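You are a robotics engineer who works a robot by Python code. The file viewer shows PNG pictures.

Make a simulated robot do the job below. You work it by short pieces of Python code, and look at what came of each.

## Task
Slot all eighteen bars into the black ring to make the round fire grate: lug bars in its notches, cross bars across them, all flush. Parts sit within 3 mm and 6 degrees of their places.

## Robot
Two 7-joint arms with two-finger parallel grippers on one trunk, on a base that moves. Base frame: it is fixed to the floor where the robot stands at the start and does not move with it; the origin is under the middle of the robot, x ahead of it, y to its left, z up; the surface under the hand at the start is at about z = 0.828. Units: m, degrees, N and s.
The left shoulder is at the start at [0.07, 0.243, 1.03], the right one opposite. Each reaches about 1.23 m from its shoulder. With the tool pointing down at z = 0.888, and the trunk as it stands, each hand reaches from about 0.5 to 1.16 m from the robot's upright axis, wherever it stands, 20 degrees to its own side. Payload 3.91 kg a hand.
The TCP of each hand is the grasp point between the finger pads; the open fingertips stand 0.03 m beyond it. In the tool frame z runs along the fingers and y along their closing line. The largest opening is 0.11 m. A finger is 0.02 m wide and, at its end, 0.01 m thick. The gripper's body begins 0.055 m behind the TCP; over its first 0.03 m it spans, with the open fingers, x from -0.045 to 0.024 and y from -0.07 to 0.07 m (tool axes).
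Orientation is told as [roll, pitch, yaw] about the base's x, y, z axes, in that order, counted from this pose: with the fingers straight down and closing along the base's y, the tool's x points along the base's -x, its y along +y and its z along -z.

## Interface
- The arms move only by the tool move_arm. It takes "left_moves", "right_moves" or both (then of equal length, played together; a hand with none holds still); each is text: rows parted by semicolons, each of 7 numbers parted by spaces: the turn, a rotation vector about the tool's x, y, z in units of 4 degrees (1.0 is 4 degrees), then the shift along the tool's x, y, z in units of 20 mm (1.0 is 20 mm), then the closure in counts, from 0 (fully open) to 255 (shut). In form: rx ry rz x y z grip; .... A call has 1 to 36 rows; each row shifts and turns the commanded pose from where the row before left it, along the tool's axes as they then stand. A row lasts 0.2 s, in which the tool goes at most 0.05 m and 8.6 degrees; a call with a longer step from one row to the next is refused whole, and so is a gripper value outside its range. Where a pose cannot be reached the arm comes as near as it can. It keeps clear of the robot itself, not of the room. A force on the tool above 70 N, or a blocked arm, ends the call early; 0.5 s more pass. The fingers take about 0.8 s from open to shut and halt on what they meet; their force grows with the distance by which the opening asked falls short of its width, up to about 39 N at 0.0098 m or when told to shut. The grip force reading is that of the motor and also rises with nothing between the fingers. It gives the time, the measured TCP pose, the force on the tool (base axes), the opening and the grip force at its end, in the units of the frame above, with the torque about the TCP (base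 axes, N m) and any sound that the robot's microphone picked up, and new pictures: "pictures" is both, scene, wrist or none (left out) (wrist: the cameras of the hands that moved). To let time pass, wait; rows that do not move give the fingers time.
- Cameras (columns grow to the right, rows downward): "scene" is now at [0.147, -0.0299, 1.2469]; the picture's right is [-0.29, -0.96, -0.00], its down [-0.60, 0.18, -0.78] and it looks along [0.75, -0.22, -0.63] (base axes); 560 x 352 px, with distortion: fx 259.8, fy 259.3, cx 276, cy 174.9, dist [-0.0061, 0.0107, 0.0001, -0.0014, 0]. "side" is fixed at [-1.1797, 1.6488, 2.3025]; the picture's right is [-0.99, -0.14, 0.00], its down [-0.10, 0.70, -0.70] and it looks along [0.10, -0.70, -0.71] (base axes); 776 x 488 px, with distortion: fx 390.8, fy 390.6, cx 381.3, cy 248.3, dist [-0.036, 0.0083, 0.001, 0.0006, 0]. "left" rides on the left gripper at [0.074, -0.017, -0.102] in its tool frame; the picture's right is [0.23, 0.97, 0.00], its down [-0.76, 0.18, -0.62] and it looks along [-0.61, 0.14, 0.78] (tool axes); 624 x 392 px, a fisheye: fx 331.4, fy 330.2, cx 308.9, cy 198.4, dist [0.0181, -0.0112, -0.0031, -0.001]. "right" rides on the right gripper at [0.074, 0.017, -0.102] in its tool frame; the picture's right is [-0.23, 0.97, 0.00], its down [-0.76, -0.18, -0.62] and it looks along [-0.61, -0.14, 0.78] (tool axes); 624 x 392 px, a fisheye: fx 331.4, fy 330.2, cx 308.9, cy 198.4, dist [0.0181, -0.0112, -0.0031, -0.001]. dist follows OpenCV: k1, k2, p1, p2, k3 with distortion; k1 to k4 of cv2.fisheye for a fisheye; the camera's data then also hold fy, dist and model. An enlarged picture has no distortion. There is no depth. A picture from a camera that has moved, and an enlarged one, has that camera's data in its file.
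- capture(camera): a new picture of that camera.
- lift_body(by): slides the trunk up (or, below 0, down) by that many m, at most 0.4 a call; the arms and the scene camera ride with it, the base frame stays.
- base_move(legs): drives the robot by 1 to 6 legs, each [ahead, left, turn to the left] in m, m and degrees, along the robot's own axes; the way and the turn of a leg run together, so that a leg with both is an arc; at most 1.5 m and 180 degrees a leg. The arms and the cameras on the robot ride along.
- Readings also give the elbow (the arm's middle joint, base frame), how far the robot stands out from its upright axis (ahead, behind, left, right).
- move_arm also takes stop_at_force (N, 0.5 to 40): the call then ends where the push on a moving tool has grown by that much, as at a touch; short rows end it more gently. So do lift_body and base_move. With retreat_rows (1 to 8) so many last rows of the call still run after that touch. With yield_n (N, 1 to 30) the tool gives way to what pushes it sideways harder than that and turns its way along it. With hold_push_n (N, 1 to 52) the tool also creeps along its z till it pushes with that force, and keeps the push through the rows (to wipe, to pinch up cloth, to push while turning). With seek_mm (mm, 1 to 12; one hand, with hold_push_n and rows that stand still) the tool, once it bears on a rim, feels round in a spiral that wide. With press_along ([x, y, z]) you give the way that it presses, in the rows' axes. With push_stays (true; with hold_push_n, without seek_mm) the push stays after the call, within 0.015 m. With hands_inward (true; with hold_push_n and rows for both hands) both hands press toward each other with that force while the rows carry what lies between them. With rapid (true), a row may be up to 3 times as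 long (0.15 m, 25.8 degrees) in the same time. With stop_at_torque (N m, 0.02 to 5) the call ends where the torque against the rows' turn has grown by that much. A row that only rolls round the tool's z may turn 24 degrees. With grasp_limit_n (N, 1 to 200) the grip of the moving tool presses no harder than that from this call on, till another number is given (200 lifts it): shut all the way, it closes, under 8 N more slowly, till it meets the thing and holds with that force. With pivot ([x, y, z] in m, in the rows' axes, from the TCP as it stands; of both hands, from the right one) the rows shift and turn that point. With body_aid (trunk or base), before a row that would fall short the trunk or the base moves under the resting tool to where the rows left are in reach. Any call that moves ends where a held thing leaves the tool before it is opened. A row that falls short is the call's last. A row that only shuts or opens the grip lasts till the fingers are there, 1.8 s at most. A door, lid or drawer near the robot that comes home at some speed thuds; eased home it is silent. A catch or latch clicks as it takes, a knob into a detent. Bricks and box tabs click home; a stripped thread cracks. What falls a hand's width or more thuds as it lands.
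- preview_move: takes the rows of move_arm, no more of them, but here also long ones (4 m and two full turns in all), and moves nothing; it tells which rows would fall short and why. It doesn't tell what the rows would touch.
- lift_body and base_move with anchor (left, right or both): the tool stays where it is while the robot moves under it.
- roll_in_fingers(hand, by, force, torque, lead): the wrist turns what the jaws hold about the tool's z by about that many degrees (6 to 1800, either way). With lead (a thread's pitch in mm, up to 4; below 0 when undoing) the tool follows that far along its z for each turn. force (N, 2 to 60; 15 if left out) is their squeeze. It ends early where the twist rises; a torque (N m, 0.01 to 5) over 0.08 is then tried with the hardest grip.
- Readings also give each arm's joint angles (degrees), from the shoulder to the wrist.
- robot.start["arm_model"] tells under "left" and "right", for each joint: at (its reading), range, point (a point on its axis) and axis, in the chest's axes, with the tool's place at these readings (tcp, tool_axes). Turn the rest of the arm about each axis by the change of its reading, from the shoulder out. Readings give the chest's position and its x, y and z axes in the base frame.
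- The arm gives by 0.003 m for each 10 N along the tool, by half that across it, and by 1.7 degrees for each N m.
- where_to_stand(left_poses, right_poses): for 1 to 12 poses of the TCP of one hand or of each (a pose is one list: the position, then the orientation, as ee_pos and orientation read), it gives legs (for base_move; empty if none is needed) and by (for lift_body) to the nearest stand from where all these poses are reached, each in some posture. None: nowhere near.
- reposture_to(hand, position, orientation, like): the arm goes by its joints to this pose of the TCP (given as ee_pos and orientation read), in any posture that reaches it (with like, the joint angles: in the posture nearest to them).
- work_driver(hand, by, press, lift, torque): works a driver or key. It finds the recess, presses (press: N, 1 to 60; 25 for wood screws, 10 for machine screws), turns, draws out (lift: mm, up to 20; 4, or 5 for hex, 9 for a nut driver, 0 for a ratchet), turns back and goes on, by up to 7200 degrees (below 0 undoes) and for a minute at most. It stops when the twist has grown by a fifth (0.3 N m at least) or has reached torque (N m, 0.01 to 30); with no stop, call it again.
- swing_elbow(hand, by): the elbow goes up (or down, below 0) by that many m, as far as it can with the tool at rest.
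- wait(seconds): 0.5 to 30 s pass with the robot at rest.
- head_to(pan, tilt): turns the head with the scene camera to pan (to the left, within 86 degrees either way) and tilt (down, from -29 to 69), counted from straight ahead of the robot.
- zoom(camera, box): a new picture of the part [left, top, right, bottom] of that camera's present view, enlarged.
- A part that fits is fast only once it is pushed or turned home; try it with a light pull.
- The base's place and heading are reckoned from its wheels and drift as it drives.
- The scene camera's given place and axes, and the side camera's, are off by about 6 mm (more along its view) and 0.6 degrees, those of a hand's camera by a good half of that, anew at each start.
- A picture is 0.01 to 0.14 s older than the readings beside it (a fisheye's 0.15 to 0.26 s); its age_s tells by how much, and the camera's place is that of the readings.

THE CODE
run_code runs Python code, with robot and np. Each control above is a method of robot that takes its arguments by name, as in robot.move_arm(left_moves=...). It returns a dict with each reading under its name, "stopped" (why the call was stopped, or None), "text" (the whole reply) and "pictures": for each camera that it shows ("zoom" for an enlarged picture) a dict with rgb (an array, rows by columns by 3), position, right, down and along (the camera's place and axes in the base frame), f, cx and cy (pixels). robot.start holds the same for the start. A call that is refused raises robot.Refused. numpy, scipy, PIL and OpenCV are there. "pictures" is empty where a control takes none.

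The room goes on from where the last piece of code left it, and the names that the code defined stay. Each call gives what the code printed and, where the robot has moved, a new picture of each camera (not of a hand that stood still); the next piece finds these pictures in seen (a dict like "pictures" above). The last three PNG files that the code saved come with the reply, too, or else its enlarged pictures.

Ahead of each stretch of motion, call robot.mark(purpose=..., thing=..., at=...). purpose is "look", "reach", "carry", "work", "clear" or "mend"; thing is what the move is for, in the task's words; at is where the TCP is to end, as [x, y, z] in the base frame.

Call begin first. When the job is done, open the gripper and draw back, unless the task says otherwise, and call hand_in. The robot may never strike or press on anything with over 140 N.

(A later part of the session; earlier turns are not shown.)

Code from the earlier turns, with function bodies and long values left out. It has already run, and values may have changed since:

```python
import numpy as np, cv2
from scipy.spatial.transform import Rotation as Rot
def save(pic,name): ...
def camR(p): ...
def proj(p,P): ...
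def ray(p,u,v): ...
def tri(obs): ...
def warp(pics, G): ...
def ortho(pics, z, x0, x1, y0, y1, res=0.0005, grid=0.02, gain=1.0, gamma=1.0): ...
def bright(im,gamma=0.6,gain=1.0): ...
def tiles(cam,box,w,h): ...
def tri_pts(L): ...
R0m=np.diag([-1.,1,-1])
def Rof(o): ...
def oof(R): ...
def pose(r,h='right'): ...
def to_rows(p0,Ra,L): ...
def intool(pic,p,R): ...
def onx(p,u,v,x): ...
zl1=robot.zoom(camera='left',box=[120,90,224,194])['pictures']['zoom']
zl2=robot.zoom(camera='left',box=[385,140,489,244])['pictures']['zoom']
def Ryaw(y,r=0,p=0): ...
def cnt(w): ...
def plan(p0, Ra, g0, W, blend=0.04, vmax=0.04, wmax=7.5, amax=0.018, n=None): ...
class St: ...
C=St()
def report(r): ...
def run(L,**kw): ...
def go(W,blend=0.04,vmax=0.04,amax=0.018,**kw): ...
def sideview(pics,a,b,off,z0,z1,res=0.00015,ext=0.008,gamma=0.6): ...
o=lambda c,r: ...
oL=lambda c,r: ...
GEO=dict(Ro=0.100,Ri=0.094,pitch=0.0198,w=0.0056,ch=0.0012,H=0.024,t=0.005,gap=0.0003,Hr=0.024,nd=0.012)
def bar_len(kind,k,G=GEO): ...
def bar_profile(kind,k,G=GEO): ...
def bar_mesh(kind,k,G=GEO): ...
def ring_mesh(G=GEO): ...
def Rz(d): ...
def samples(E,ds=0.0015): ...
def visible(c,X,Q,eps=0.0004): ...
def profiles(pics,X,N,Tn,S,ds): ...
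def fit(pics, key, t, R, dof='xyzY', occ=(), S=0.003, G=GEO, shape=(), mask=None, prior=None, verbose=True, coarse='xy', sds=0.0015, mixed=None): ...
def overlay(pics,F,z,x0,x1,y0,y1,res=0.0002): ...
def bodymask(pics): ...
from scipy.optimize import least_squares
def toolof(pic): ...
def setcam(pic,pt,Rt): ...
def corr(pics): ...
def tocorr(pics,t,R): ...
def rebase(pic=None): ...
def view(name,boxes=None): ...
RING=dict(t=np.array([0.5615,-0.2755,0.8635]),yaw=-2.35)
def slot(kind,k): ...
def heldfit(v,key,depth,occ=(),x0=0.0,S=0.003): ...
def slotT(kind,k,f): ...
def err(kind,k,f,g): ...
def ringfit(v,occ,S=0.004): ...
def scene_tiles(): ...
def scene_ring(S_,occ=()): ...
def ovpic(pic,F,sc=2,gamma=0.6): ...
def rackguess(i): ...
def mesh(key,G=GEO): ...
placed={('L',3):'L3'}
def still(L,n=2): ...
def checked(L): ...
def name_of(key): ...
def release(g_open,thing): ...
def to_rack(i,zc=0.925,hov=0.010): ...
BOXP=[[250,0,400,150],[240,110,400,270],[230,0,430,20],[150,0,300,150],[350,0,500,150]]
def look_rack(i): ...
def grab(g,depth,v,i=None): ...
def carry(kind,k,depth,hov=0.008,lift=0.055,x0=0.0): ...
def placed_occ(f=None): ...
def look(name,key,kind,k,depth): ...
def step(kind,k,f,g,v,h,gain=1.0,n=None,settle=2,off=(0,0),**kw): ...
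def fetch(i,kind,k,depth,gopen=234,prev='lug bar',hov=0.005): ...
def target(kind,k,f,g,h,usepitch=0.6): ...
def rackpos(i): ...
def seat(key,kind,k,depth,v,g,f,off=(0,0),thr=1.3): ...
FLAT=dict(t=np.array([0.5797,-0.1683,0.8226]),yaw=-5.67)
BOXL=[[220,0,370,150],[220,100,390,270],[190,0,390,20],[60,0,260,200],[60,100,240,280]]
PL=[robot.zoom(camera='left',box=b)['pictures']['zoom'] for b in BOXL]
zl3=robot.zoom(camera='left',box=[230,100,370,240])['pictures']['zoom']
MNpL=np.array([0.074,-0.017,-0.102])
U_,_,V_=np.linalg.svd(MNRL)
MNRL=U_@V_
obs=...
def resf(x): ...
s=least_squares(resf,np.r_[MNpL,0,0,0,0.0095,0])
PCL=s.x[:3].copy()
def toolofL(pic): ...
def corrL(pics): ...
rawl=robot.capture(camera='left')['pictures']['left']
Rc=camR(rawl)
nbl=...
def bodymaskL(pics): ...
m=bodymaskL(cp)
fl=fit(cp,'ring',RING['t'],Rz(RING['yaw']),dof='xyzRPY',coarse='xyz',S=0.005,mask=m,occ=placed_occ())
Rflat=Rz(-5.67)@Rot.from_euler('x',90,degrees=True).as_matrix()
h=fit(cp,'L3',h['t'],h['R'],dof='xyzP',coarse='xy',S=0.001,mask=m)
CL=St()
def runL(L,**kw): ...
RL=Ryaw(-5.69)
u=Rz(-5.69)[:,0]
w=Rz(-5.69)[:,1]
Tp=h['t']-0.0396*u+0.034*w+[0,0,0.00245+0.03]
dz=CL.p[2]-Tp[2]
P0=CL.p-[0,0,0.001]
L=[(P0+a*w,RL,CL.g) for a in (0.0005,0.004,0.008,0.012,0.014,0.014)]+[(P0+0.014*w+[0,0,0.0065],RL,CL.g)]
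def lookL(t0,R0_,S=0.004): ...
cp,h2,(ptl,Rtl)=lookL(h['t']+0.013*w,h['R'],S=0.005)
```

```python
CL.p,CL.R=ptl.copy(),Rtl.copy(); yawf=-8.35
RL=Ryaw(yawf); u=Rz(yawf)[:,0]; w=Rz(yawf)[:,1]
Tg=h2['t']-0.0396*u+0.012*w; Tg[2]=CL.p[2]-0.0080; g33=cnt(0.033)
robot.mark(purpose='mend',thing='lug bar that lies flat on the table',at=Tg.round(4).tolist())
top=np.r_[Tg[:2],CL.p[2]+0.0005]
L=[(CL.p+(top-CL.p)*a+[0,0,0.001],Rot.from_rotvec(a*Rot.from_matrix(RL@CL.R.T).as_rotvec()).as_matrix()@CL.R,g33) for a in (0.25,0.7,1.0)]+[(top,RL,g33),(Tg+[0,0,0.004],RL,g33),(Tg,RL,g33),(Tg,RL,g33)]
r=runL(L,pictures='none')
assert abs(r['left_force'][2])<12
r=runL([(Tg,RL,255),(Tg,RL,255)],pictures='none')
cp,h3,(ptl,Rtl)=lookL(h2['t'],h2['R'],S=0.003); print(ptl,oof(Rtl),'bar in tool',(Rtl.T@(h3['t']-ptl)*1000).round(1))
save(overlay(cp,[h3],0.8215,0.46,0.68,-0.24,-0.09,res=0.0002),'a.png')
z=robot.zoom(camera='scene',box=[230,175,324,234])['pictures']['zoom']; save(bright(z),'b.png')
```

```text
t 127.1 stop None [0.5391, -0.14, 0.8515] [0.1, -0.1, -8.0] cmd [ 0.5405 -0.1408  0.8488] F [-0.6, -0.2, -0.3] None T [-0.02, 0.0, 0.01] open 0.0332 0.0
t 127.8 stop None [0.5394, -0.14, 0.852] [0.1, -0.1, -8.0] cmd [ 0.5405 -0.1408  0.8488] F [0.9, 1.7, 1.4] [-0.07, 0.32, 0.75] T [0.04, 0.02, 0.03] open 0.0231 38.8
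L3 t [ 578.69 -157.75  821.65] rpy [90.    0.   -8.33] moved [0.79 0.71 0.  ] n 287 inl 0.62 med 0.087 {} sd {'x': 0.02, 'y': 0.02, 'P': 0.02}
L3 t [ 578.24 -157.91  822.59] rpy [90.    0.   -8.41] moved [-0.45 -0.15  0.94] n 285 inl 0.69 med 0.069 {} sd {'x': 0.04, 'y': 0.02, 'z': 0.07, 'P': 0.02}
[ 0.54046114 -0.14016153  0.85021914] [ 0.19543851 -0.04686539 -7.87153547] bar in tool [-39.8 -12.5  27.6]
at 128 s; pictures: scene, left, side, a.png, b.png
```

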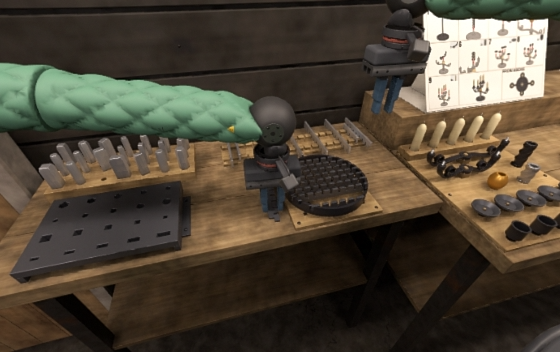

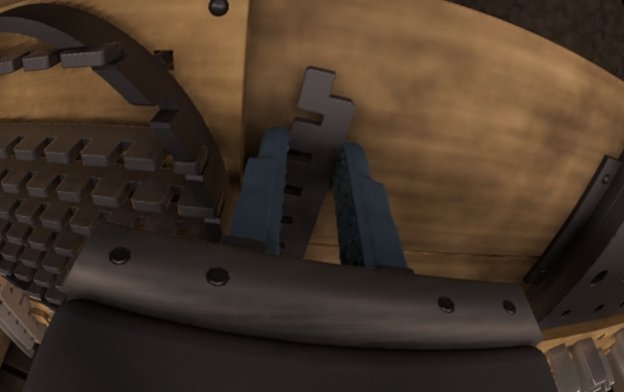

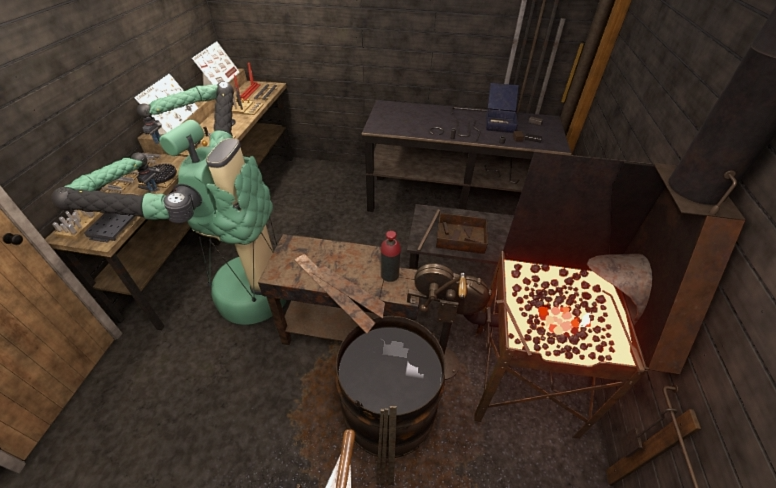

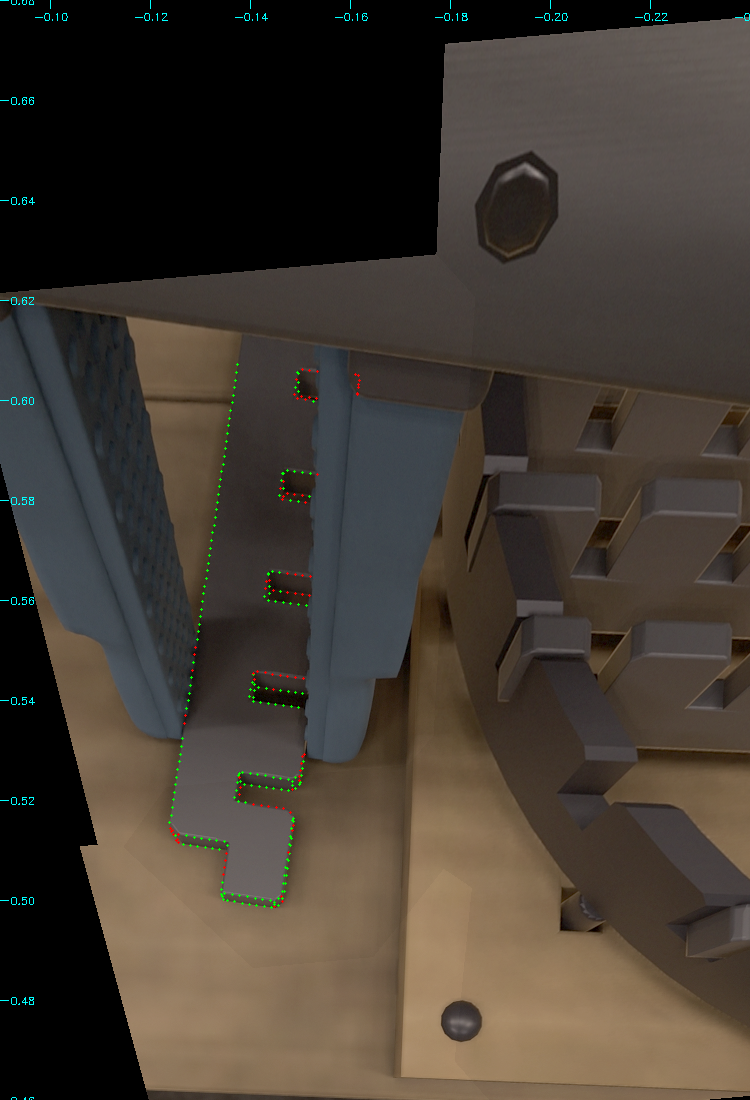

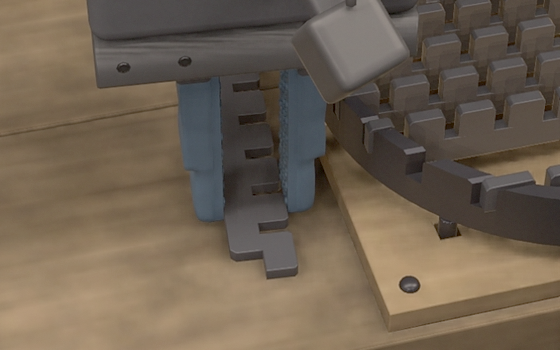

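```python
CL.p,CL.R=ptl.copy(),Rtl.copy()
yawh=-4.0; u=Rz(yawh)[:,0]; w=Rz(yawh)[:,1]
Hb=np.array([0.60,-0.135,0.985])
Rup=Rz(yawh)@Rot.from_euler('x',-90,degrees=True).as_matrix()@R0m
TL=Hb-Rup@np.array([-0.0398,-0.012,0.0276])
L=still(plan(CL.p,CL.R,255,[(CL.p+[0,0.003,0.075],CL.R,255),(TL,Rup,255)],blend=0.025,vmax=0.03,amax=0.010,wmax=6.5))
print(len(L),robot.preview_move(left_moves=to_rows(CL.p,CL.R,L))['text'])
robot.mark(purpose='mend',thing='lug bar: turn it upright for the other hand',at=TL.round(4).tolist())
r=runL(L,pictures='none'); print(r['left_joint angles'],r['left_elbow'])
PL=[robot.zoom(camera='left',box=b)['pictures']['zoom'] for b in BOXL]; cp=corrL(PL); ptl,Rtl=toolofL(PL[0])
h4=fit(cp,'L3',Hb+ptl-TL,Rz(yawh),dof='xyzRPY',coarse='xyz',S=0.004,mask=bodymaskL(cp))
h4=fit(cp,'L3',h4['t'],h4['R'],dof='xyzRPY',coarse='',mask=bodymaskL(cp))
save(ovpic(cp[0],[h4],sc=1),'a.png')
```

```text
21 every row is in reach
t 132.1 stop stopped in row 20 (left hand): the arm was blocked (forearm on something outside); the commanded pose is now the measured one [0.5601, -0.1033, 0.9753] [-88.5, -0.3, -4.3] cmd [ 0.5622 -0.1047  0.973 ] F [0.6, 0.1, -1.7] None T [0.05, 0.04, 0.0] open 0.0231 39.0
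[61.6, 38.7, -64.6, 128.0, -71.2, 23.0, -121.5] [0.4685, 0.5559, 0.837]
L3 t [ 599.58 -136.2   986.59] rpy [ 1.28 -0.6  -4.35] moved [-0.16 -0.61 -0.13] n 278 inl 0.64 med 0.097 {} sd {'x': 0.06, 'y': 0.1, 'z': 0.03, 'R': 0.37, 'P': 0.03, 'Y': 0.11}
L3 t [ 599.45 -136.29  986.77] rpy [ 1.91 -0.73 -4.61] moved [-0.14 -0.09  0.18] n 276 inl 0.68 med 0.094 {} sd {'x': 0.06, 'y': 0.09, 'z': 0.02, 'R': 0.37, 'P': 0.03, 'Y': 0.11}
at 132 s; pictures: scene, left, side, a.png
```

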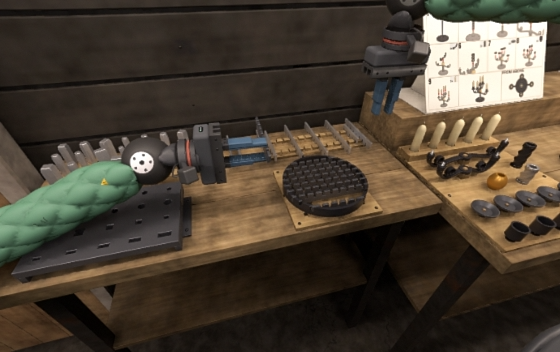

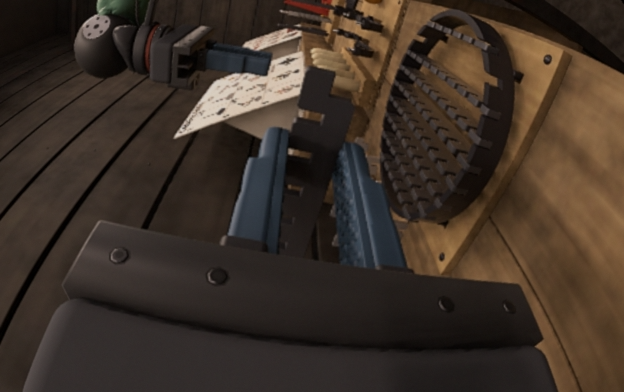

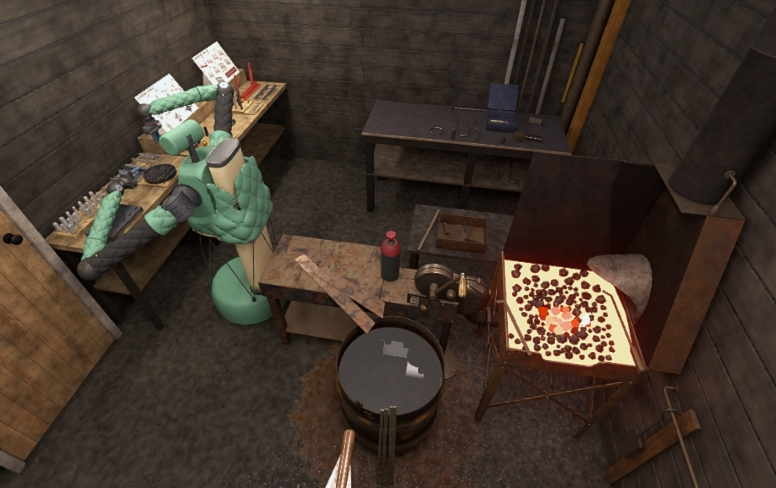

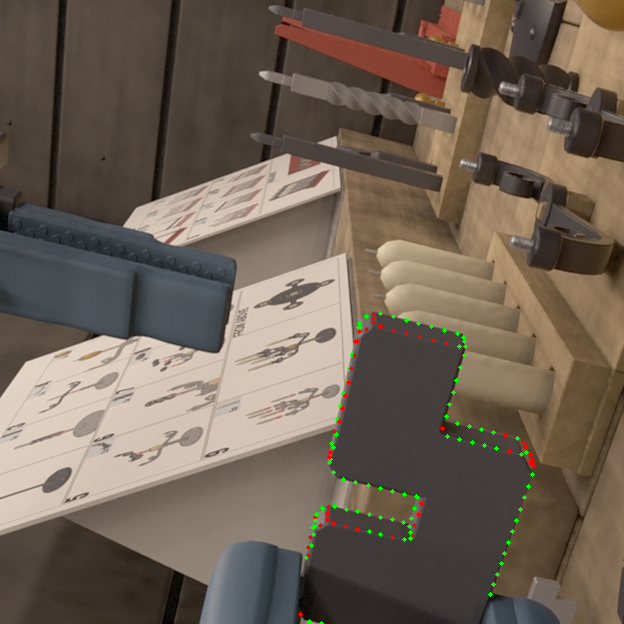

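```python
print(r['text'])
robot.mark(purpose='mend',thing='left elbow: lift it off the bench',at=r['left_ee_pos'])
r=robot.swing_elbow(hand='left',by=0.15); C.last=r; print(r['text'])
```

```text
t: 132.1
left_ee_pos: [0.5601, -0.1033, 0.9753]
left_orientation: [-88.5, -0.3, -4.3]
left_force: [0.6, 0.1, -1.7]
left_ft_torque: [0.05, 0.04, 0.0]
left_opening: 0.0231
left_gripper_force: 39.0
left_joint angles: [61.6, 38.7, -64.6, 128.0, -71.2, 23.0, -121.5]
left_elbow: [0.4685, 0.5559, 0.837]
right_ee_pos: [0.5778, -0.3994, 1.0371]
right_orientation: [-0.1, -0.1, -5.6]
right_force: [0.1, -0.1, -0.2]
right_ft_torque: [0.01, 0.02, -0.02]
right_opening: 0.0187
right_gripper_force: 0.1
right_joint angles: [-25.3, 112.8, 39.7, 123.5, -66.6, 88.3, -128.8]
right_elbow: [0.1963, -0.7329, 1.2315]
left joints allow a turn about the tool's z of: [50.0, -360.0]
the left forearm leant on something, up to 22 N
trunk travel left (down, up): [-0.479, 0.461]
robot x, y, heading: [0.0012, 0.0006, 0.2]
stands out: [0.64, 0.27, 0.645, 0.831]
chest position: [0.0064, -0.0026, 1.0334]
chest axes: [[1.0, 0.0003, -0.007], [-0.0002, 1.0, 0.0021], [0.007, -0.0021, 1.0]]
head pan, tilt: [-16.7, 38.4]
stops so far: 1
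stopped in row 20 (left hand): the arm was blocked (forearm on something outside); the commanded pose is now the measured one
t: 134.1
left_ee_pos: [0.5604, -0.1036, 0.9757]
left_orientation: [-88.6, -0.7, -4.3]
left_force: [-0.5, -0.1, -1.3]
left_ft_torque: [0.04, 0.06, 0.02]
left_opening: 0.0231
left_gripper_force: 38.8
left_joint angles: [83.1, 42.7, -88.6, 128.1, -18.0, 9.1, -169.2]
left_elbow: [0.4897, 0.5818, 0.9823]
right_ee_pos: [0.578, -0.3995, 1.0371]
right_orientation: [-0.1, -0.1, -5.6]
right_force: [0.1, 0.3, -0.6]
right_ft_torque: [0.03, 0.02, 0.0]
right_opening: 0.0187
right_gripper_force: 0.2
right_joint angles: [-25.3, 112.8, 39.6, 123.6, -66.7, 88.3, -128.8]
right_elbow: [0.1963, -0.7329, 1.2315]
the left forearm leant on something, up to 6 N
trunk travel left (down, up): [-0.479, 0.461]
robot x, y, heading: [0.0013, 0.0006, 0.2]
stands out: [0.634, 0.27, 0.659, 0.831]
chest position: [0.0086, -0.0032, 1.033]
chest axes: [[1.0, 0.0, -0.0077], [0.0, 1.0, 0.002], [0.0077, -0.002, 1.0]]
head pan, tilt: [-16.7, 38.4]
stops so far: 1
at 134 s; pictures: scene, side
```

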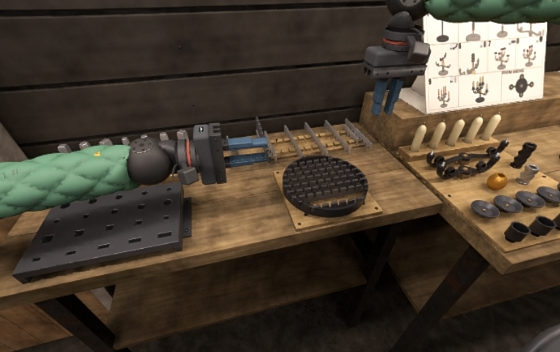

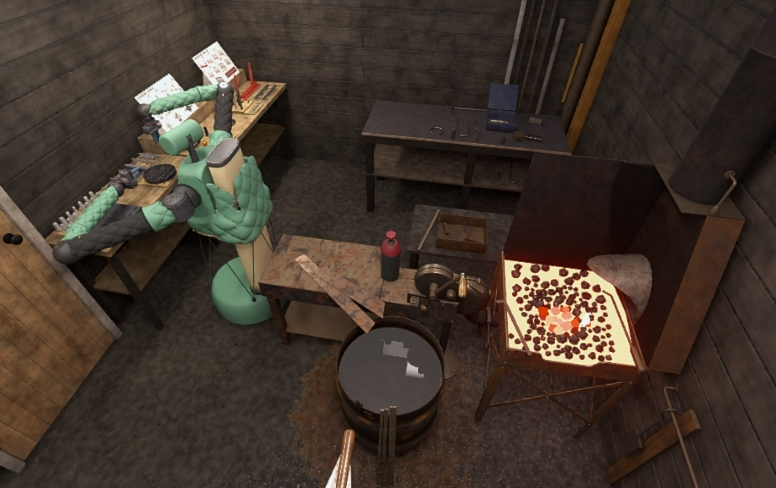

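```python
rebase(); Hb=np.array([0.602,-0.1365,0.987]); g20=cnt(0.02)
T=Hb+[0,0,0.03+0.022]
L=still(plan(C.p,C.R,C.g,[(T+[0,-0.02,0.02],Ryaw(-4.4),g20),(T,Ryaw(-4.4),g20)],blend=0.03,vmax=0.03,amax=0.010)); checked(L)
robot.mark(purpose='mend',thing='lug bar: take it from the left hand',at=(Hb+[0,0,0.015]).round(4).tolist())
r=run(L,pictures='none'); print(r['right_joint angles'],r['right_elbow'],r['left_elbow'],r['left_ee_pos'])
v=view('ho',BOXP); m=bodymask(v['cp'])
R_=Rot.from_euler('xyz',[1.4,-0.7,-4.4],degrees=True).as_matrix()
g=fit(v['cp'],'L3',Hb,R_,dof='xyzY',coarse='xyz',S=0.005,mask=m)
g=fit(v['cp'],'L3',g['t'],g['R'],dof='xyzRPY',coarse='xyY',S=0.0015,mask=m); print(v['tool'][0],oof(v['tool'][1]))
save(overlay(v['cp'],[g],0.987,0.50,0.70,-0.19,-0.07),'a.png')
```

```text
t 137.3 stop None pos [ 0.6003 -0.1357  1.0404] ori [0.2, -0.2, -4.5] meas-cmd [-1.7  0.8  1.4] [ 0.18 -0.21 -0.1 ] F [-0.2, -0.1, 0.0] T [0.03, 0.01, 0.0] open 0.0187 gf 0.0 {'left_mean force': [-0.4, -0.31, -1.49], 'right_mean force': [0.08, 0.18, 0.05]}
[-38.6, 140.5, 54.5, 122.4, -56.8, 73.0, -109.9] [0.3589, -0.5627, 1.3597] [0.4908, 0.5807, 0.9835] [0.5608, -0.1032, 0.9752]
cam-tool - cmd [-0.46  0.37  1.3 ] [ 0.11  0.05 -0.15]
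L3 t [ 600.61 -135.8   987.67] rpy [ 1.4  -0.69 -4.61] moved [-1.39  0.7   0.67] n 472 inl 0.78 med 0.044 {} sd {'x': 0.03, 'y': 0.01, 'z': 0.06, 'Y': 0.01}
L3 t [ 600.59 -135.77  987.59] rpy [ 1.26 -0.8  -4.62] moved [-0.02  0.02 -0.07] n 472 inl 0.77 med 0.041 {} sd {'x': 0.03, 'y': 0.01, 'z': 0.1, 'R': 0.05, 'P': 0.09, 'Y': 0.01}
[ 0.60153597 -0.13613106  1.04030033] [ 0.10278496  0.05372005 -4.55341349]
at 137 s; pictures: scene, right, side, a.png
```

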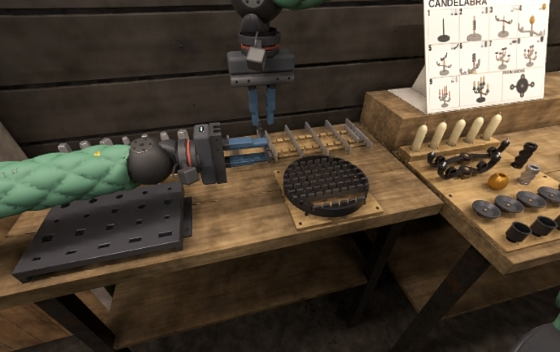

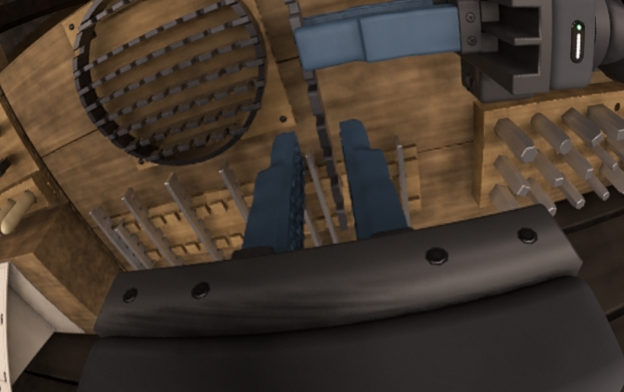

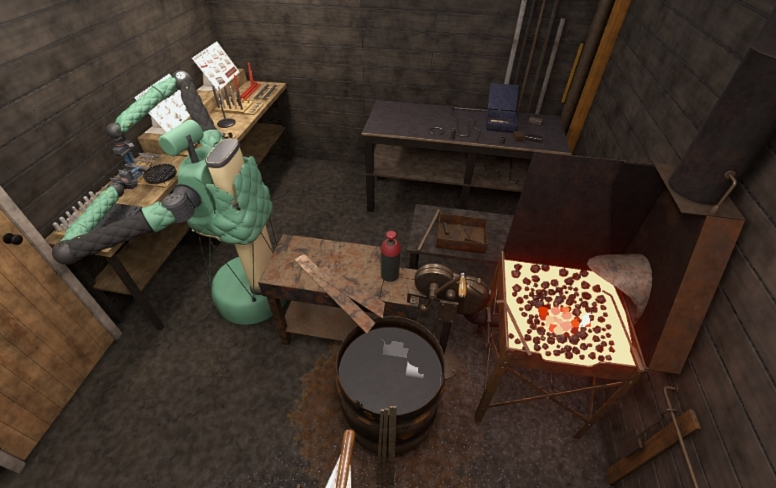

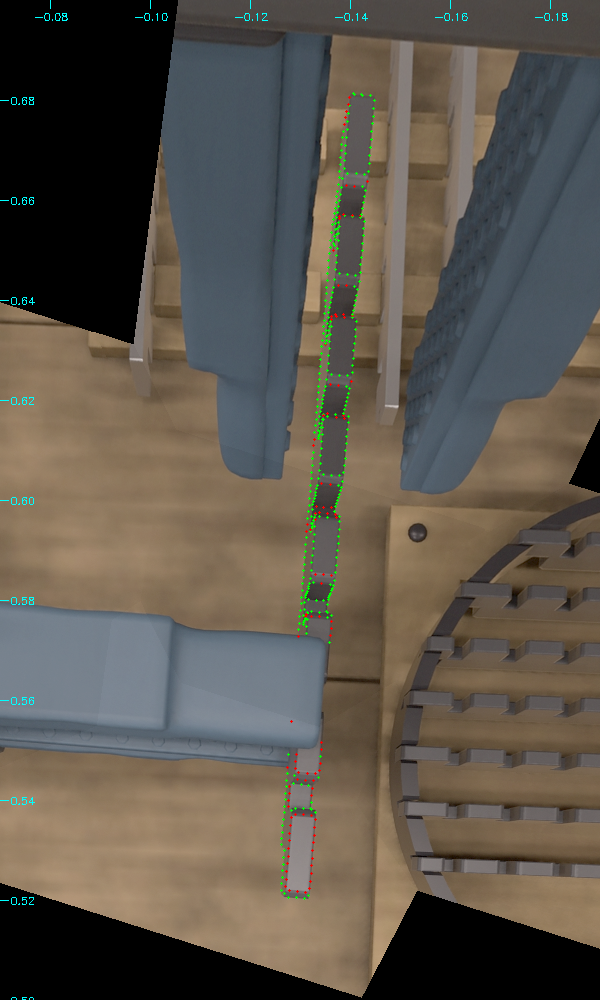

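```python
C.p,C.R=v['tool'][0].copy(),v['tool'][1].copy()
Rt=g['R']@R0m; T=g['t']+g['R'][:,2]*(0.03-0.014); dz=C.p[2]-T[2]
L=[(T+g['R'][:,2]*dz*(1-a),Rt,C.g) for a in (0.1,0.3,0.55,0.78,0.93,1.0,1.0)]; checked(L)
r=run(L,pictures='none'); assert r['stopped'] is None and np.linalg.norm(r['right_force'])<4
r=run([(T,Rt,255),(T,Rt,255)],pictures='none'); print(r['left_force'],r['left_opening'])
assert 0.003<r['right_opening']<0.0062
r=robot.move_arm(left_moves='0 0 0 0 0 0 %d'%cnt(0.042),pictures='none'); C.last=r; report(r); print(r['left_opening'],r['left_elbow'],r['left_ee_pos'])
```

```text
t 138.8 stop None pos [ 0.5987 -0.1351  1.0047] ori [1.2, -1.0, -4.5] meas-cmd [-1.6  1.   1.1] [-0.08 -0.19  0.12] F [0.3, 0.3, 0.1] T [0.0, 0.02, 0.0] open 0.0187 gf 0.0 {}
t 139.8 stop None pos [ 0.5987 -0.135   1.0045] ori [1.2, -1.0, -4.5] meas-cmd [-1.6  1.1  0.9] [-0.08 -0.19  0.12] F [0.2, -0.1, 0.1] T [0.0, 0.01, 0.04] open 0.0046 gf 39.3 {'left_mean force': [0.01, 0.0, -1.2], 'right_mean force': [-0.3, -0.09, -0.06]}
[-0.1, -0.1, -1.1] 0.0231
t 141.3 stop None pos [ 0.5993 -0.1347  1.0045] ori [1.2, -1.0, -4.5] meas-cmd [-1.   1.4  0.9] [-0.08 -0.19  0.12] F [-0.8, -0.1, -0.1] T [0.02, 0.0, -0.02] open 0.0046 gf 38.8 {'left_mean force': [-0.01, 0.05, -0.2], 'right_mean force': [-0.08, 0.13, 0.07]}
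0.0413 [0.4877, 0.5801, 0.9839] [0.5608, -0.1047, 0.9749]
at 141 s; pictures: scene, right, left, side
```

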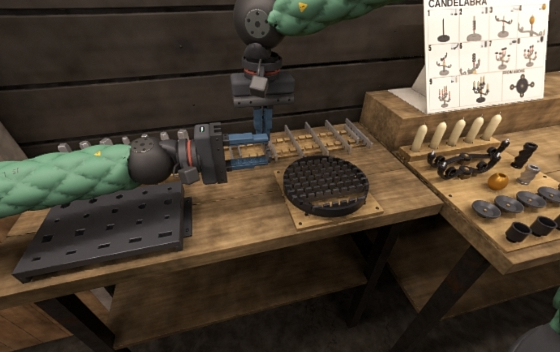

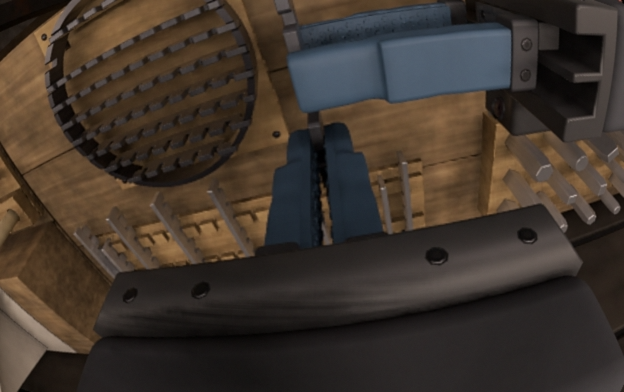

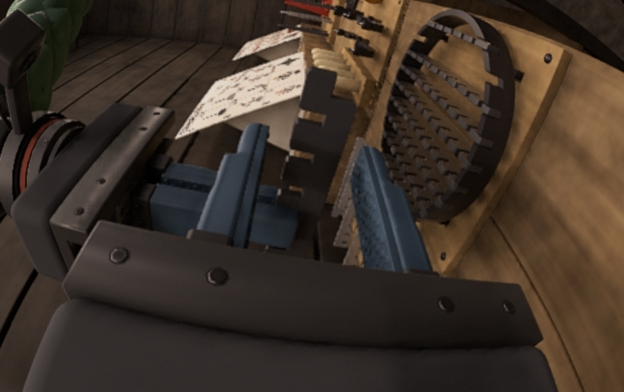

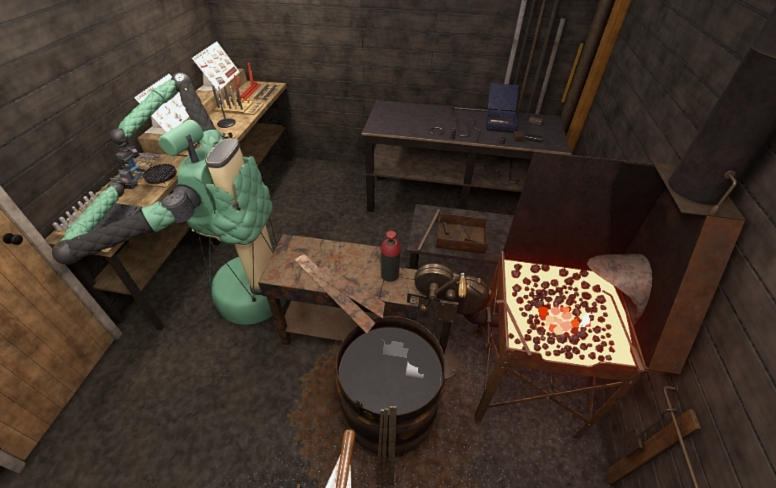

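```python
rebase(); s,yaw=slot('L',-3); Rt=Ryaw(yaw); T=s+[0,0,GEO['H']+0.007+0.016]
W=[(C.p+[-0.007,-0.085,0.0],C.R,255),(np.r_[T[:2],T[2]+0.03],Rt,255),(T,Rt,255)]
L=still(plan(C.p,C.R,255,W,blend=[0.03,0.018],vmax=0.034,amax=0.011)); checked(L)
robot.mark(purpose='carry',thing='lug bar',at=(T-[0,0,0.031]).round(4).tolist())
r=run(L,pictures='none'); print(r['right_joint angles'],r['left_elbow'])
def fk(hand,q,rr):
    M=robot.start['arm_model'][hand]; A=np.eye(3); b=np.zeros(3); pts=[]
    for q_,q0,p_,ax in zip(q,M['at'],M['point'],M['axis']):
        pts.append(A@np.array(p_)+b); Rj=Rot.from_rotvec(np.radians(q_-q0)*np.array(ax)/np.linalg.norm(ax)).as_matrix()
        b=b+A@(np.array(p_)-Rj@np.array(p_)); A=A@Rj
    pts.append(A@np.array(M['tcp'])+b); Cx=np.array(rr['chest axes']).T
    return np.array(pts)@Cx.T+rr['chest position'],Cx@A@np.array(M['tool_axes']).T
q0=np.array(r['left_joint angles']); q1=np.array([117.8,49.4,-84.5,112.9,-62.4,106.5,-111.5])
for a in np.linspace(0,1,9):
    P_,R_=fk('left',q0+(q1-q0)*a,r); print(round(a,2),'elbow',P_[3].round(3),'wrist',P_[5].round(3),'tcp',P_[7].round(3),'z',R_[:,2].round(2))
```

```text
t 146.1 stop None pos [ 0.504  -0.2717  0.9098] ori [0.3, 0.3, -92.2] meas-cmd [-1.   0.5  1.6] [ 0.29 -0.31  0.08] F [0.4, 0.2, -0.6] T [-0.04, 0.02, 0.01] open 0.0046 gf 38.7 {'left_mean force': [-0.03, -0.01, 0.21], 'right_mean force': [0.01, -0.17, 0.04]}
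[-27.9, 128.5, 28.6, 139.6, -71.0, 61.4, -24.1] [0.488, 0.5776, 0.9851]
0.0 elbow [0.491 0.583 0.983] wrist [0.567 0.088 0.984] tcp [ 0.553 -0.101  0.98 ] z [-0.08 -1.   -0.02]
0.12 elbow [0.488 0.589 1.015] wrist [0.588 0.099 1.025] tcp [ 0.547 -0.086  1.003] z [-0.21 -0.97 -0.12]
0.25 elbow [0.483 0.595 1.047] wrist [0.605 0.11  1.07 ] tcp [ 0.546 -0.063  1.02 ] z [-0.31 -0.91 -0.26]
0.38 elbow [0.475 0.602 1.078] wrist [0.618 0.123 1.117] tcp [ 0.55  -0.034  1.034] z [-0.36 -0.83 -0.43]
0.5 elbow [0.465 0.608 1.108] wrist [0.626 0.137 1.166] tcp [0.56  0.003 1.05 ] z [-0.35 -0.71 -0.61]
0.62 elbow [0.453 0.614 1.137] wrist [0.629 0.152 1.216] tcp [0.574 0.045 1.07 ] z [-0.29 -0.56 -0.77]
0.75 elbow [0.439 0.62  1.164] wrist [0.628 0.168 1.268] tcp [0.59  0.094 1.098] z [-0.2  -0.39 -0.9 ]
0.88 elbow [0.422 0.626 1.189] wrist [0.62  0.185 1.32 ] tcp [0.603 0.147 1.135] z [-0.09 -0.2  -0.98]
1.0 elbow [0.404 0.632 1.213] wrist [0.608 0.203 1.373] tcp [0.609 0.203 1.183] z [ 0.01 -0.   -1.  ]
at 146 s; pictures: scene, right, side
```

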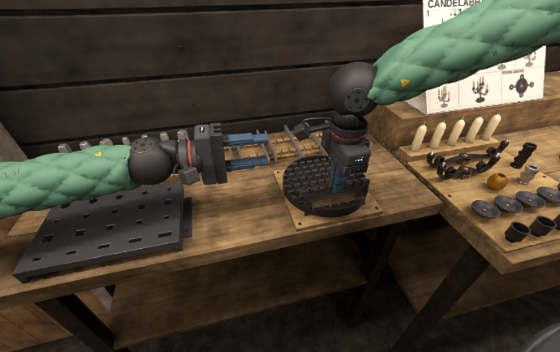

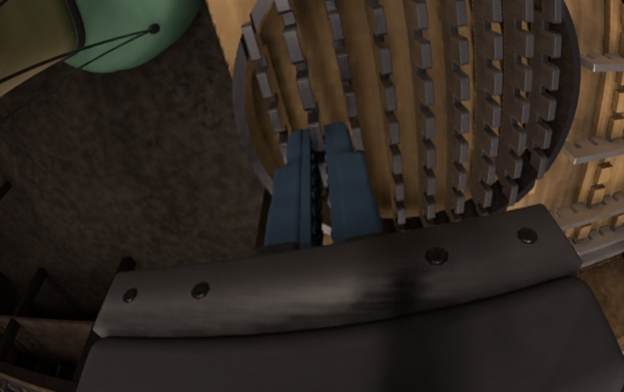

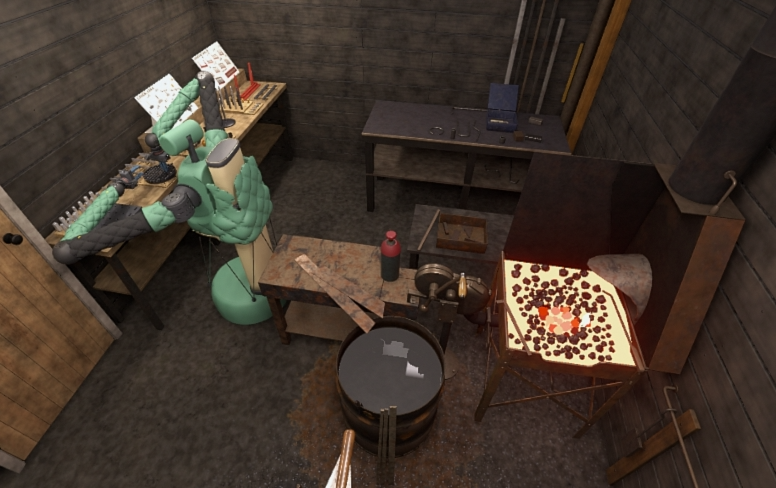

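```python
robot.mark(purpose='clear',thing='left hand out of the work area',at=[0.619,0.2,1.172])
r=robot.reposture_to(hand='left',position=[0.619,0.2,1.172],orientation=[0,0,0],like=q1.tolist()); C.last=r; report(r)
print(r['left_ee_pos'],r['left_joint angles'],r['left_elbow'],[l for l in r['text'].split('\n') if 'lean' in l or 'stop' in l])
v,g,f=look('pL-3','L3','L',-3,0.014)
save(overlay(v['cp'],[f,g],0.862,0.44,0.70,-0.40,-0.15,res=0.0003),'a.png')
```

```text
t 149.4 stop None pos [ 0.5043 -0.2713  0.9103] ori [0.3, 0.3, -92.2] meas-cmd [-0.7  0.9  2.1] [ 0.29 -0.31  0.08] F [-0.3, 0.4, 0.3] T [-0.02, 0.02, 0.01] open 0.0046 gf 39.3 {}
[0.6192, 0.2001, 1.1714] [115.3, 49.3, -81.9, 113.1, -63.3, 107.5, -110.8] [0.4132, 0.6318, 1.2013] ['stops so far: 1']
cam-tool - cmd [1.38 1.65 0.5 ] [0.34 0.04 0.05]
L3 t [ 506.52 -269.88  892.1 ] rpy [-5.000e-02  5.200e-01 -9.222e+01] moved [-0. -0. -0.] n 264 inl 0.69 med 0.043 {} sd {'x': 0.02, 'y': 0.03, 'z': 0.09, 'R': 0.02, 'P': 0.19, 'Y': 0.03}
  in tool [ 0.61  0.15 16.59] [0.   0.18 0.02]
ring t [ 563.95 -274.6   861.05] rpy [-0.13  0.22 -2.35] moved [-0.  0. -0.] n 844 inl 0.87 med 0.044 {} sd {'x': 0.01, 'y': 0.01, 'z': 0.02, 'R': 0.02, 'P': 0.02, 'Y': 0.01}
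  bar vs slot: along -2.30 across 1.77 up 30.83  rpy [0.17 0.65 0.13]
at 149 s; pictures: scene, left, side, a.png
```

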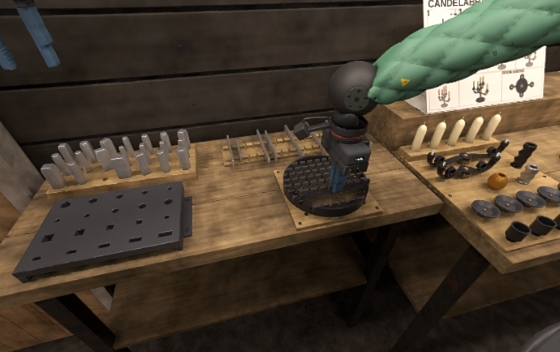

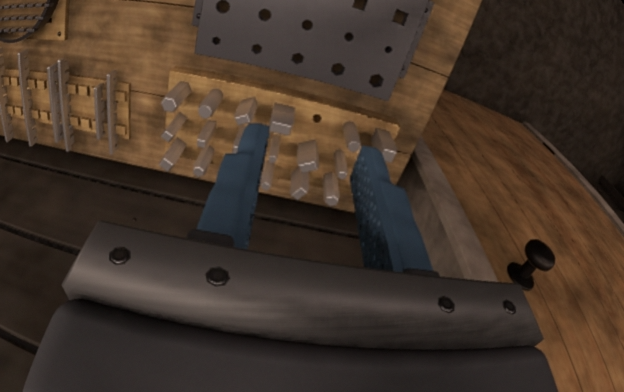

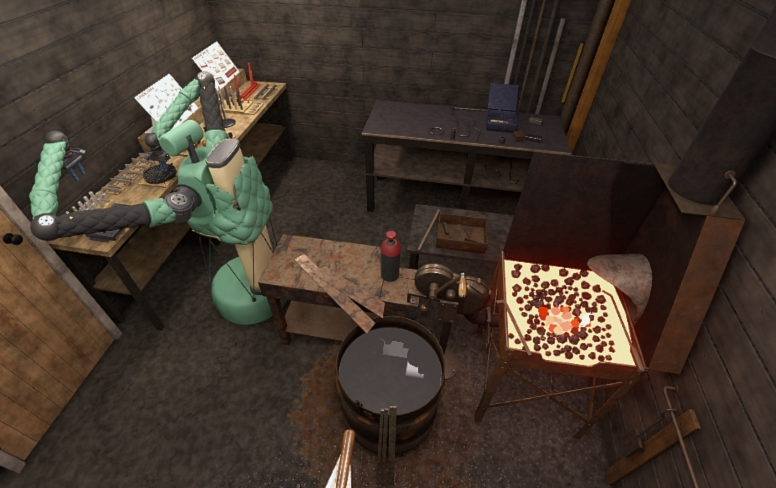

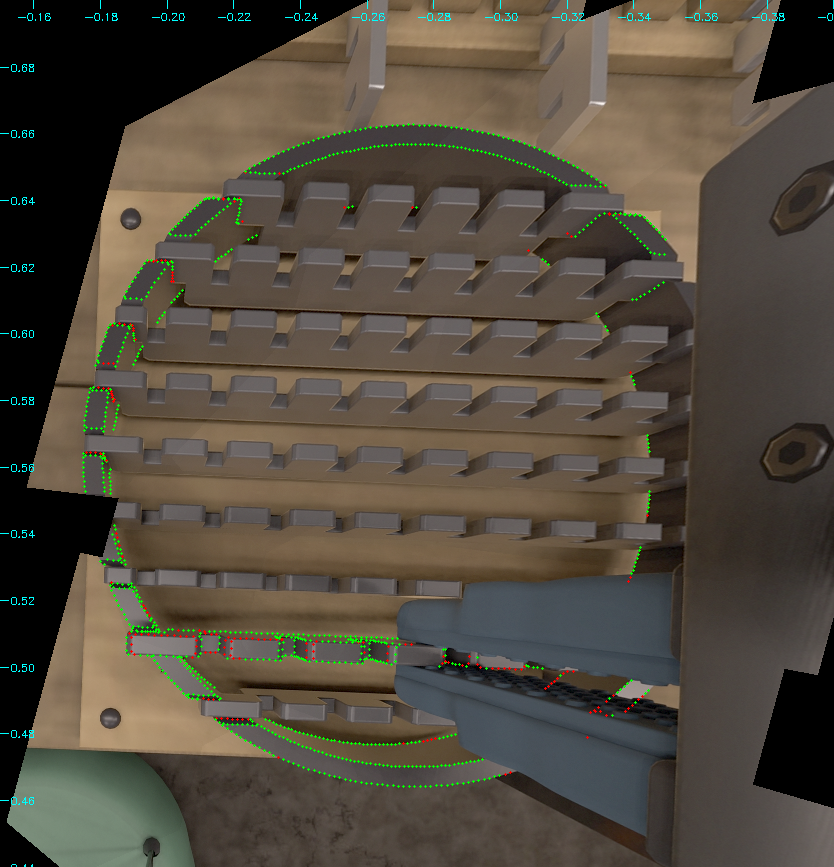

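```python
v,g,f=seat('L3','L',-3,0.0135,v,g,f,off=(0,0.0001))
def check_placed(v,f,extra=()):
    m=bodymask(v['cp']); out={}
    for (kd,k),key in sorted(placed.items()):
        s,Rs=slotT(kd,k,f); occ=[('ring',f['t'],f['R'])]+[(k2,)+slotT(a,b,f) for (a,b),k2 in placed.items() if (a,b)!=(kd,k)]+list(extra)
        try:
            b=fit(v['cp'],key,s,Rs,dof='xyzY',coarse='xy',S=0.0012,mask=m,occ=occ,verbose=False)
            e=Rs.T@(b['t']-s)*1000; out[(kd,k)]=b
            print(kd,k,'along %.2f across %.2f up %.2f'%tuple(e),'yaw %.2f'%Rot.from_matrix(Rs.T@b['R']).as_euler('xyz',degrees=True)[2],'n',len(b['X']),'q %.2f'%b['q'])
        except Exception as ex: print(kd,k,'no fit',ex)
    return out
o_=check_placed(v,f)
save(bright(v['pics'][2]),'b.png')
```

```text
cmd delta [-1.39 -1.66 -6.23] [-0.46  0.15 -0.09]
t 150.3 stop None pos [ 0.5014 -0.2729  0.9042] ori [0.1, -0.2, -92.3] meas-cmd [-3.6 -0.7  1.7] [-0.08 -0.28  0.02] F [0.4, 0.6, -0.7] T [0.01, -0.02, -0.02] open 0.0046 gf 39.1 {'left_mean force': [-0.44, 0.3, -0.25], 'right_mean force': [0.34, 0.34, 0.37]}
[-28.6, 128.4, 28.5, 139.7, -71.8, 61.6, -23.7]
cam-tool - cmd [-1.2  -0.45  0.02] [0.11 0.   0.07]
L3 t [ 503.93 -272.02  886.3 ] rpy [ -0.18   1.14 -92.33] moved [0.01 0.   0.05] n 263 inl 0.63 med 0.065 {} sd {'x': 0.02, 'y': 0.04, 'z': 0.1, 'R': 0.02, 'P': 0.23, 'Y': 0.04}
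  in tool [ 0.68  0.18 16.18] [ 0.01  1.16 -0.08]
ring t [ 562.66 -274.87  861.29] rpy [-0.01  0.15 -2.39] moved [-0.01  0.   -0.01] n 764 inl 0.86 med 0.044 {} sd {'x': 0.01, 'y': 0.01, 'z': 0.02, 'R': 0.02, 'P': 0.02, 'Y': 0.01}
  bar vs slot: along -0.39 across 0.60 up 24.86  rpy [-0.03  1.15  0.06]
cmd delta [ -0.41  -0.12 -25.85] [-0.48 -0.01 -0.1 ]
t 152.3 stop None pos [ 0.502  -0.2725  0.8796] ori [-0.1, -0.3, -92.3] meas-cmd [-1.4  0.3  3. ] [ 0.19 -0.07  0.05] F [0.0, -1.8, 7.5] T [0.17, 0.0, 0.04] open 0.0046 gf 39.0 {'left_mean force': [-0.39, 0.05, -0.04], 'right_mean force': [0.0, -1.51, 6.17]}
[-31.0, 129.3, 27.4, 140.0, -74.7, 59.4, -22.1]
cam-tool - cmd [ 0.82 -0.13  1.49] [0.16 0.07 0.04]
L3 t [ 504.34 -272.46  861.51] rpy [ -0.22   0.24 -92.35] moved [-0.01 -0.01 -0.05] n 275 inl 0.71 med 0.065 {} sd {'x': 0.02, 'y': 0.03, 'z': 0.09, 'R': 0.02, 'P': 0.19, 'Y': 0.03}
  in tool [ 0.59  0.21 16.6 ] [ 0.02  0.58 -0.05]
ring t [ 563.34 -275.7   861.1 ] rpy [-0.05  0.08 -2.44] moved [-0. -0. -0.] n 628 inl 0.87 med 0.039 {} sd {'x': 0.02, 'y': 0.01, 'z': 0.02, 'R': 0.02, 'P': 0.02, 'Y': 0.02}
  bar vs slot: along -0.73 across 0.38 up 0.33  rpy [-0.14  0.29  0.09]
SEATED L -3
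L -4 along -0.02 across 0.63 up 0.44 yaw 0.11 n 241 q 0.71
L -3 along -0.72 across 0.34 up 0.34 yaw 0.09 n 273 q 0.69
L -2 along -0.35 across -0.33 up 0.33 yaw 0.05 n 398 q 0.63
L -1 along 0.23 across -0.43 up 0.36 yaw 0.01 n 491 q 0.71
L 0 along 0.16 across -0.50 up 0.36 yaw -0.00 n 549 q 0.83
L 1 along 0.54 across -0.53 up 0.27 yaw 0.02 n 553 q 0.54
L 2 along -0.25 across -0.62 up 0.14 yaw 0.04 n 540 q 0.71
L 3 along -0.30 across -0.73 up 0.25 yaw 0.06 n 421 q 0.70
L 4 along 0.19 across -0.86 up 0.35 yaw 0.13 n 348 q 0.62
at 152 s; pictures: scene, right, side, b.png
```

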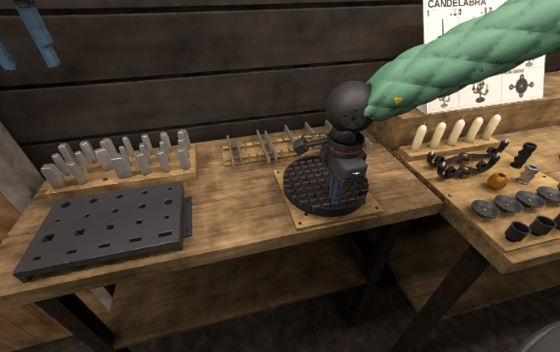

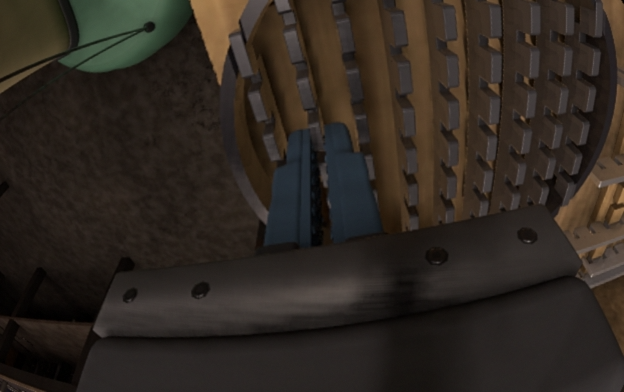

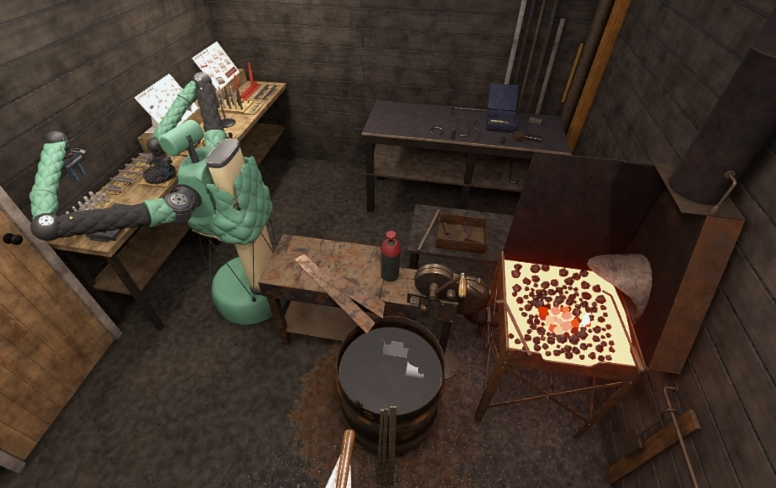

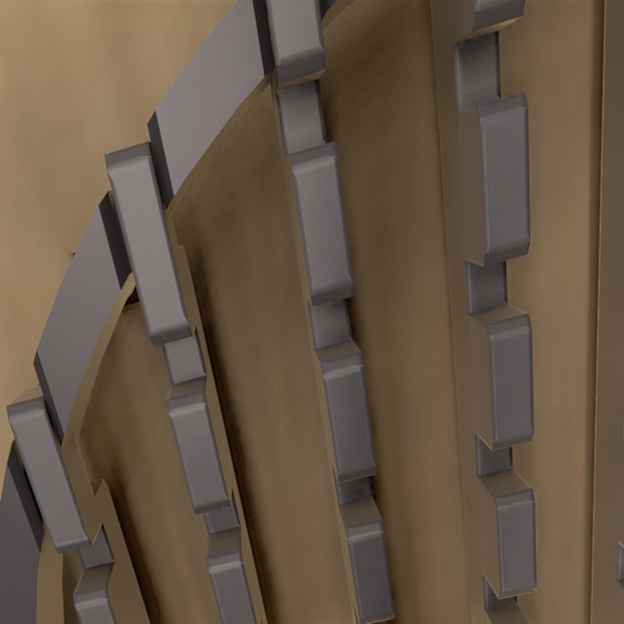

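```python
RING['t']=np.array([0.5640,-0.2750,0.8615]); RING['yaw']=-2.35
_heldfitL=heldfit
def heldfit(v,key,depth,occ=(),x0=0.0,S=0.003):
    if key[0]=='L': return _heldfitL(v,key,depth)
    pt,Rt=v['tool']; t0=pt+Rt@np.array([x0,0.00015,0.03-depth]); R0_=Rt@R0m; m=bodymask(v['cp'])
    g=fit(v['cp'],key,t0,R0_,dof='xyzPY',coarse='xy',S=S,mask=m,prior={'z':0.5,'P':2},verbose=False,sds=0.0008)
    g=fit(v['cp'],key,g['t'],g['R'],dof='xyzPY',coarse='',mask=m,prior={'z':0.5,'P':2},sds=0.0008)
    g['tt']=Rt.T@(g['t']-pt); g['Rt']=Rt.T@g['R']
    print('  in tool',(g['tt']*1000).round(2),Rot.from_matrix(R0m.T@g['Rt']).as_euler('xyz',degrees=True).round(2)); return g
release(234,'lug bar'); to_rack(12); v,g=look_rack(12)
save(overlay(v['cp'],[g],0.8526,0.66,0.88,-0.40,-0.28),'a.png')
```

```text
t 154.4 stop None pos [ 0.5023 -0.2736  0.8784] ori [-0.2, -0.3, -92.3] meas-cmd [-1.9 -0.7  0.3] [ 0.04 -0.04  0.01] F [-0.2, -0.6, 1.3] T [0.02, -0.01, -0.01] open 0.0093 gf 0.1 {'left_mean force': [0.1, 0.25, -0.23], 'right_mean force': [0.16, -0.41, -0.22]}
t 158.3 stop None pos [ 0.7724 -0.3435  0.8937] ori [-0.3, -0.1, -2.6] meas-cmd [-1.1  0.8  1.2] [-0.3  -0.09 -0.25] F [0.1, -0.2, 0.5] T [0.0, 0.01, 0.0] open 0.0136 gf 0.1 {'left_mean force': [-0.68, -0.21, -0.1], 'right_mean force': [-0.03, 0.04, -0.16]}
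19 [-51.3, 131.9, 43.0, 103.7, -69.1, 69.6, -136.0]
cam-tool - cmd [ 0.8   1.26 -0.27] [-0.56 -0.02 -0.28]
C0 t [ 775.08 -343.22  852.5 ] rpy [ 0.    0.   -2.45] moved [ 1.02 -0.05  0.  ] n 364 inl 0.82 med 0.052 {} sd {'x': 0.07, 'y': 0.01, 'Y': 0.01}
  vs rack model [1.6 1.1 0. ]  bar - tool [  0.8   -0.16 -39.73]
at 158 s; pictures: scene, right, side, a.png
```

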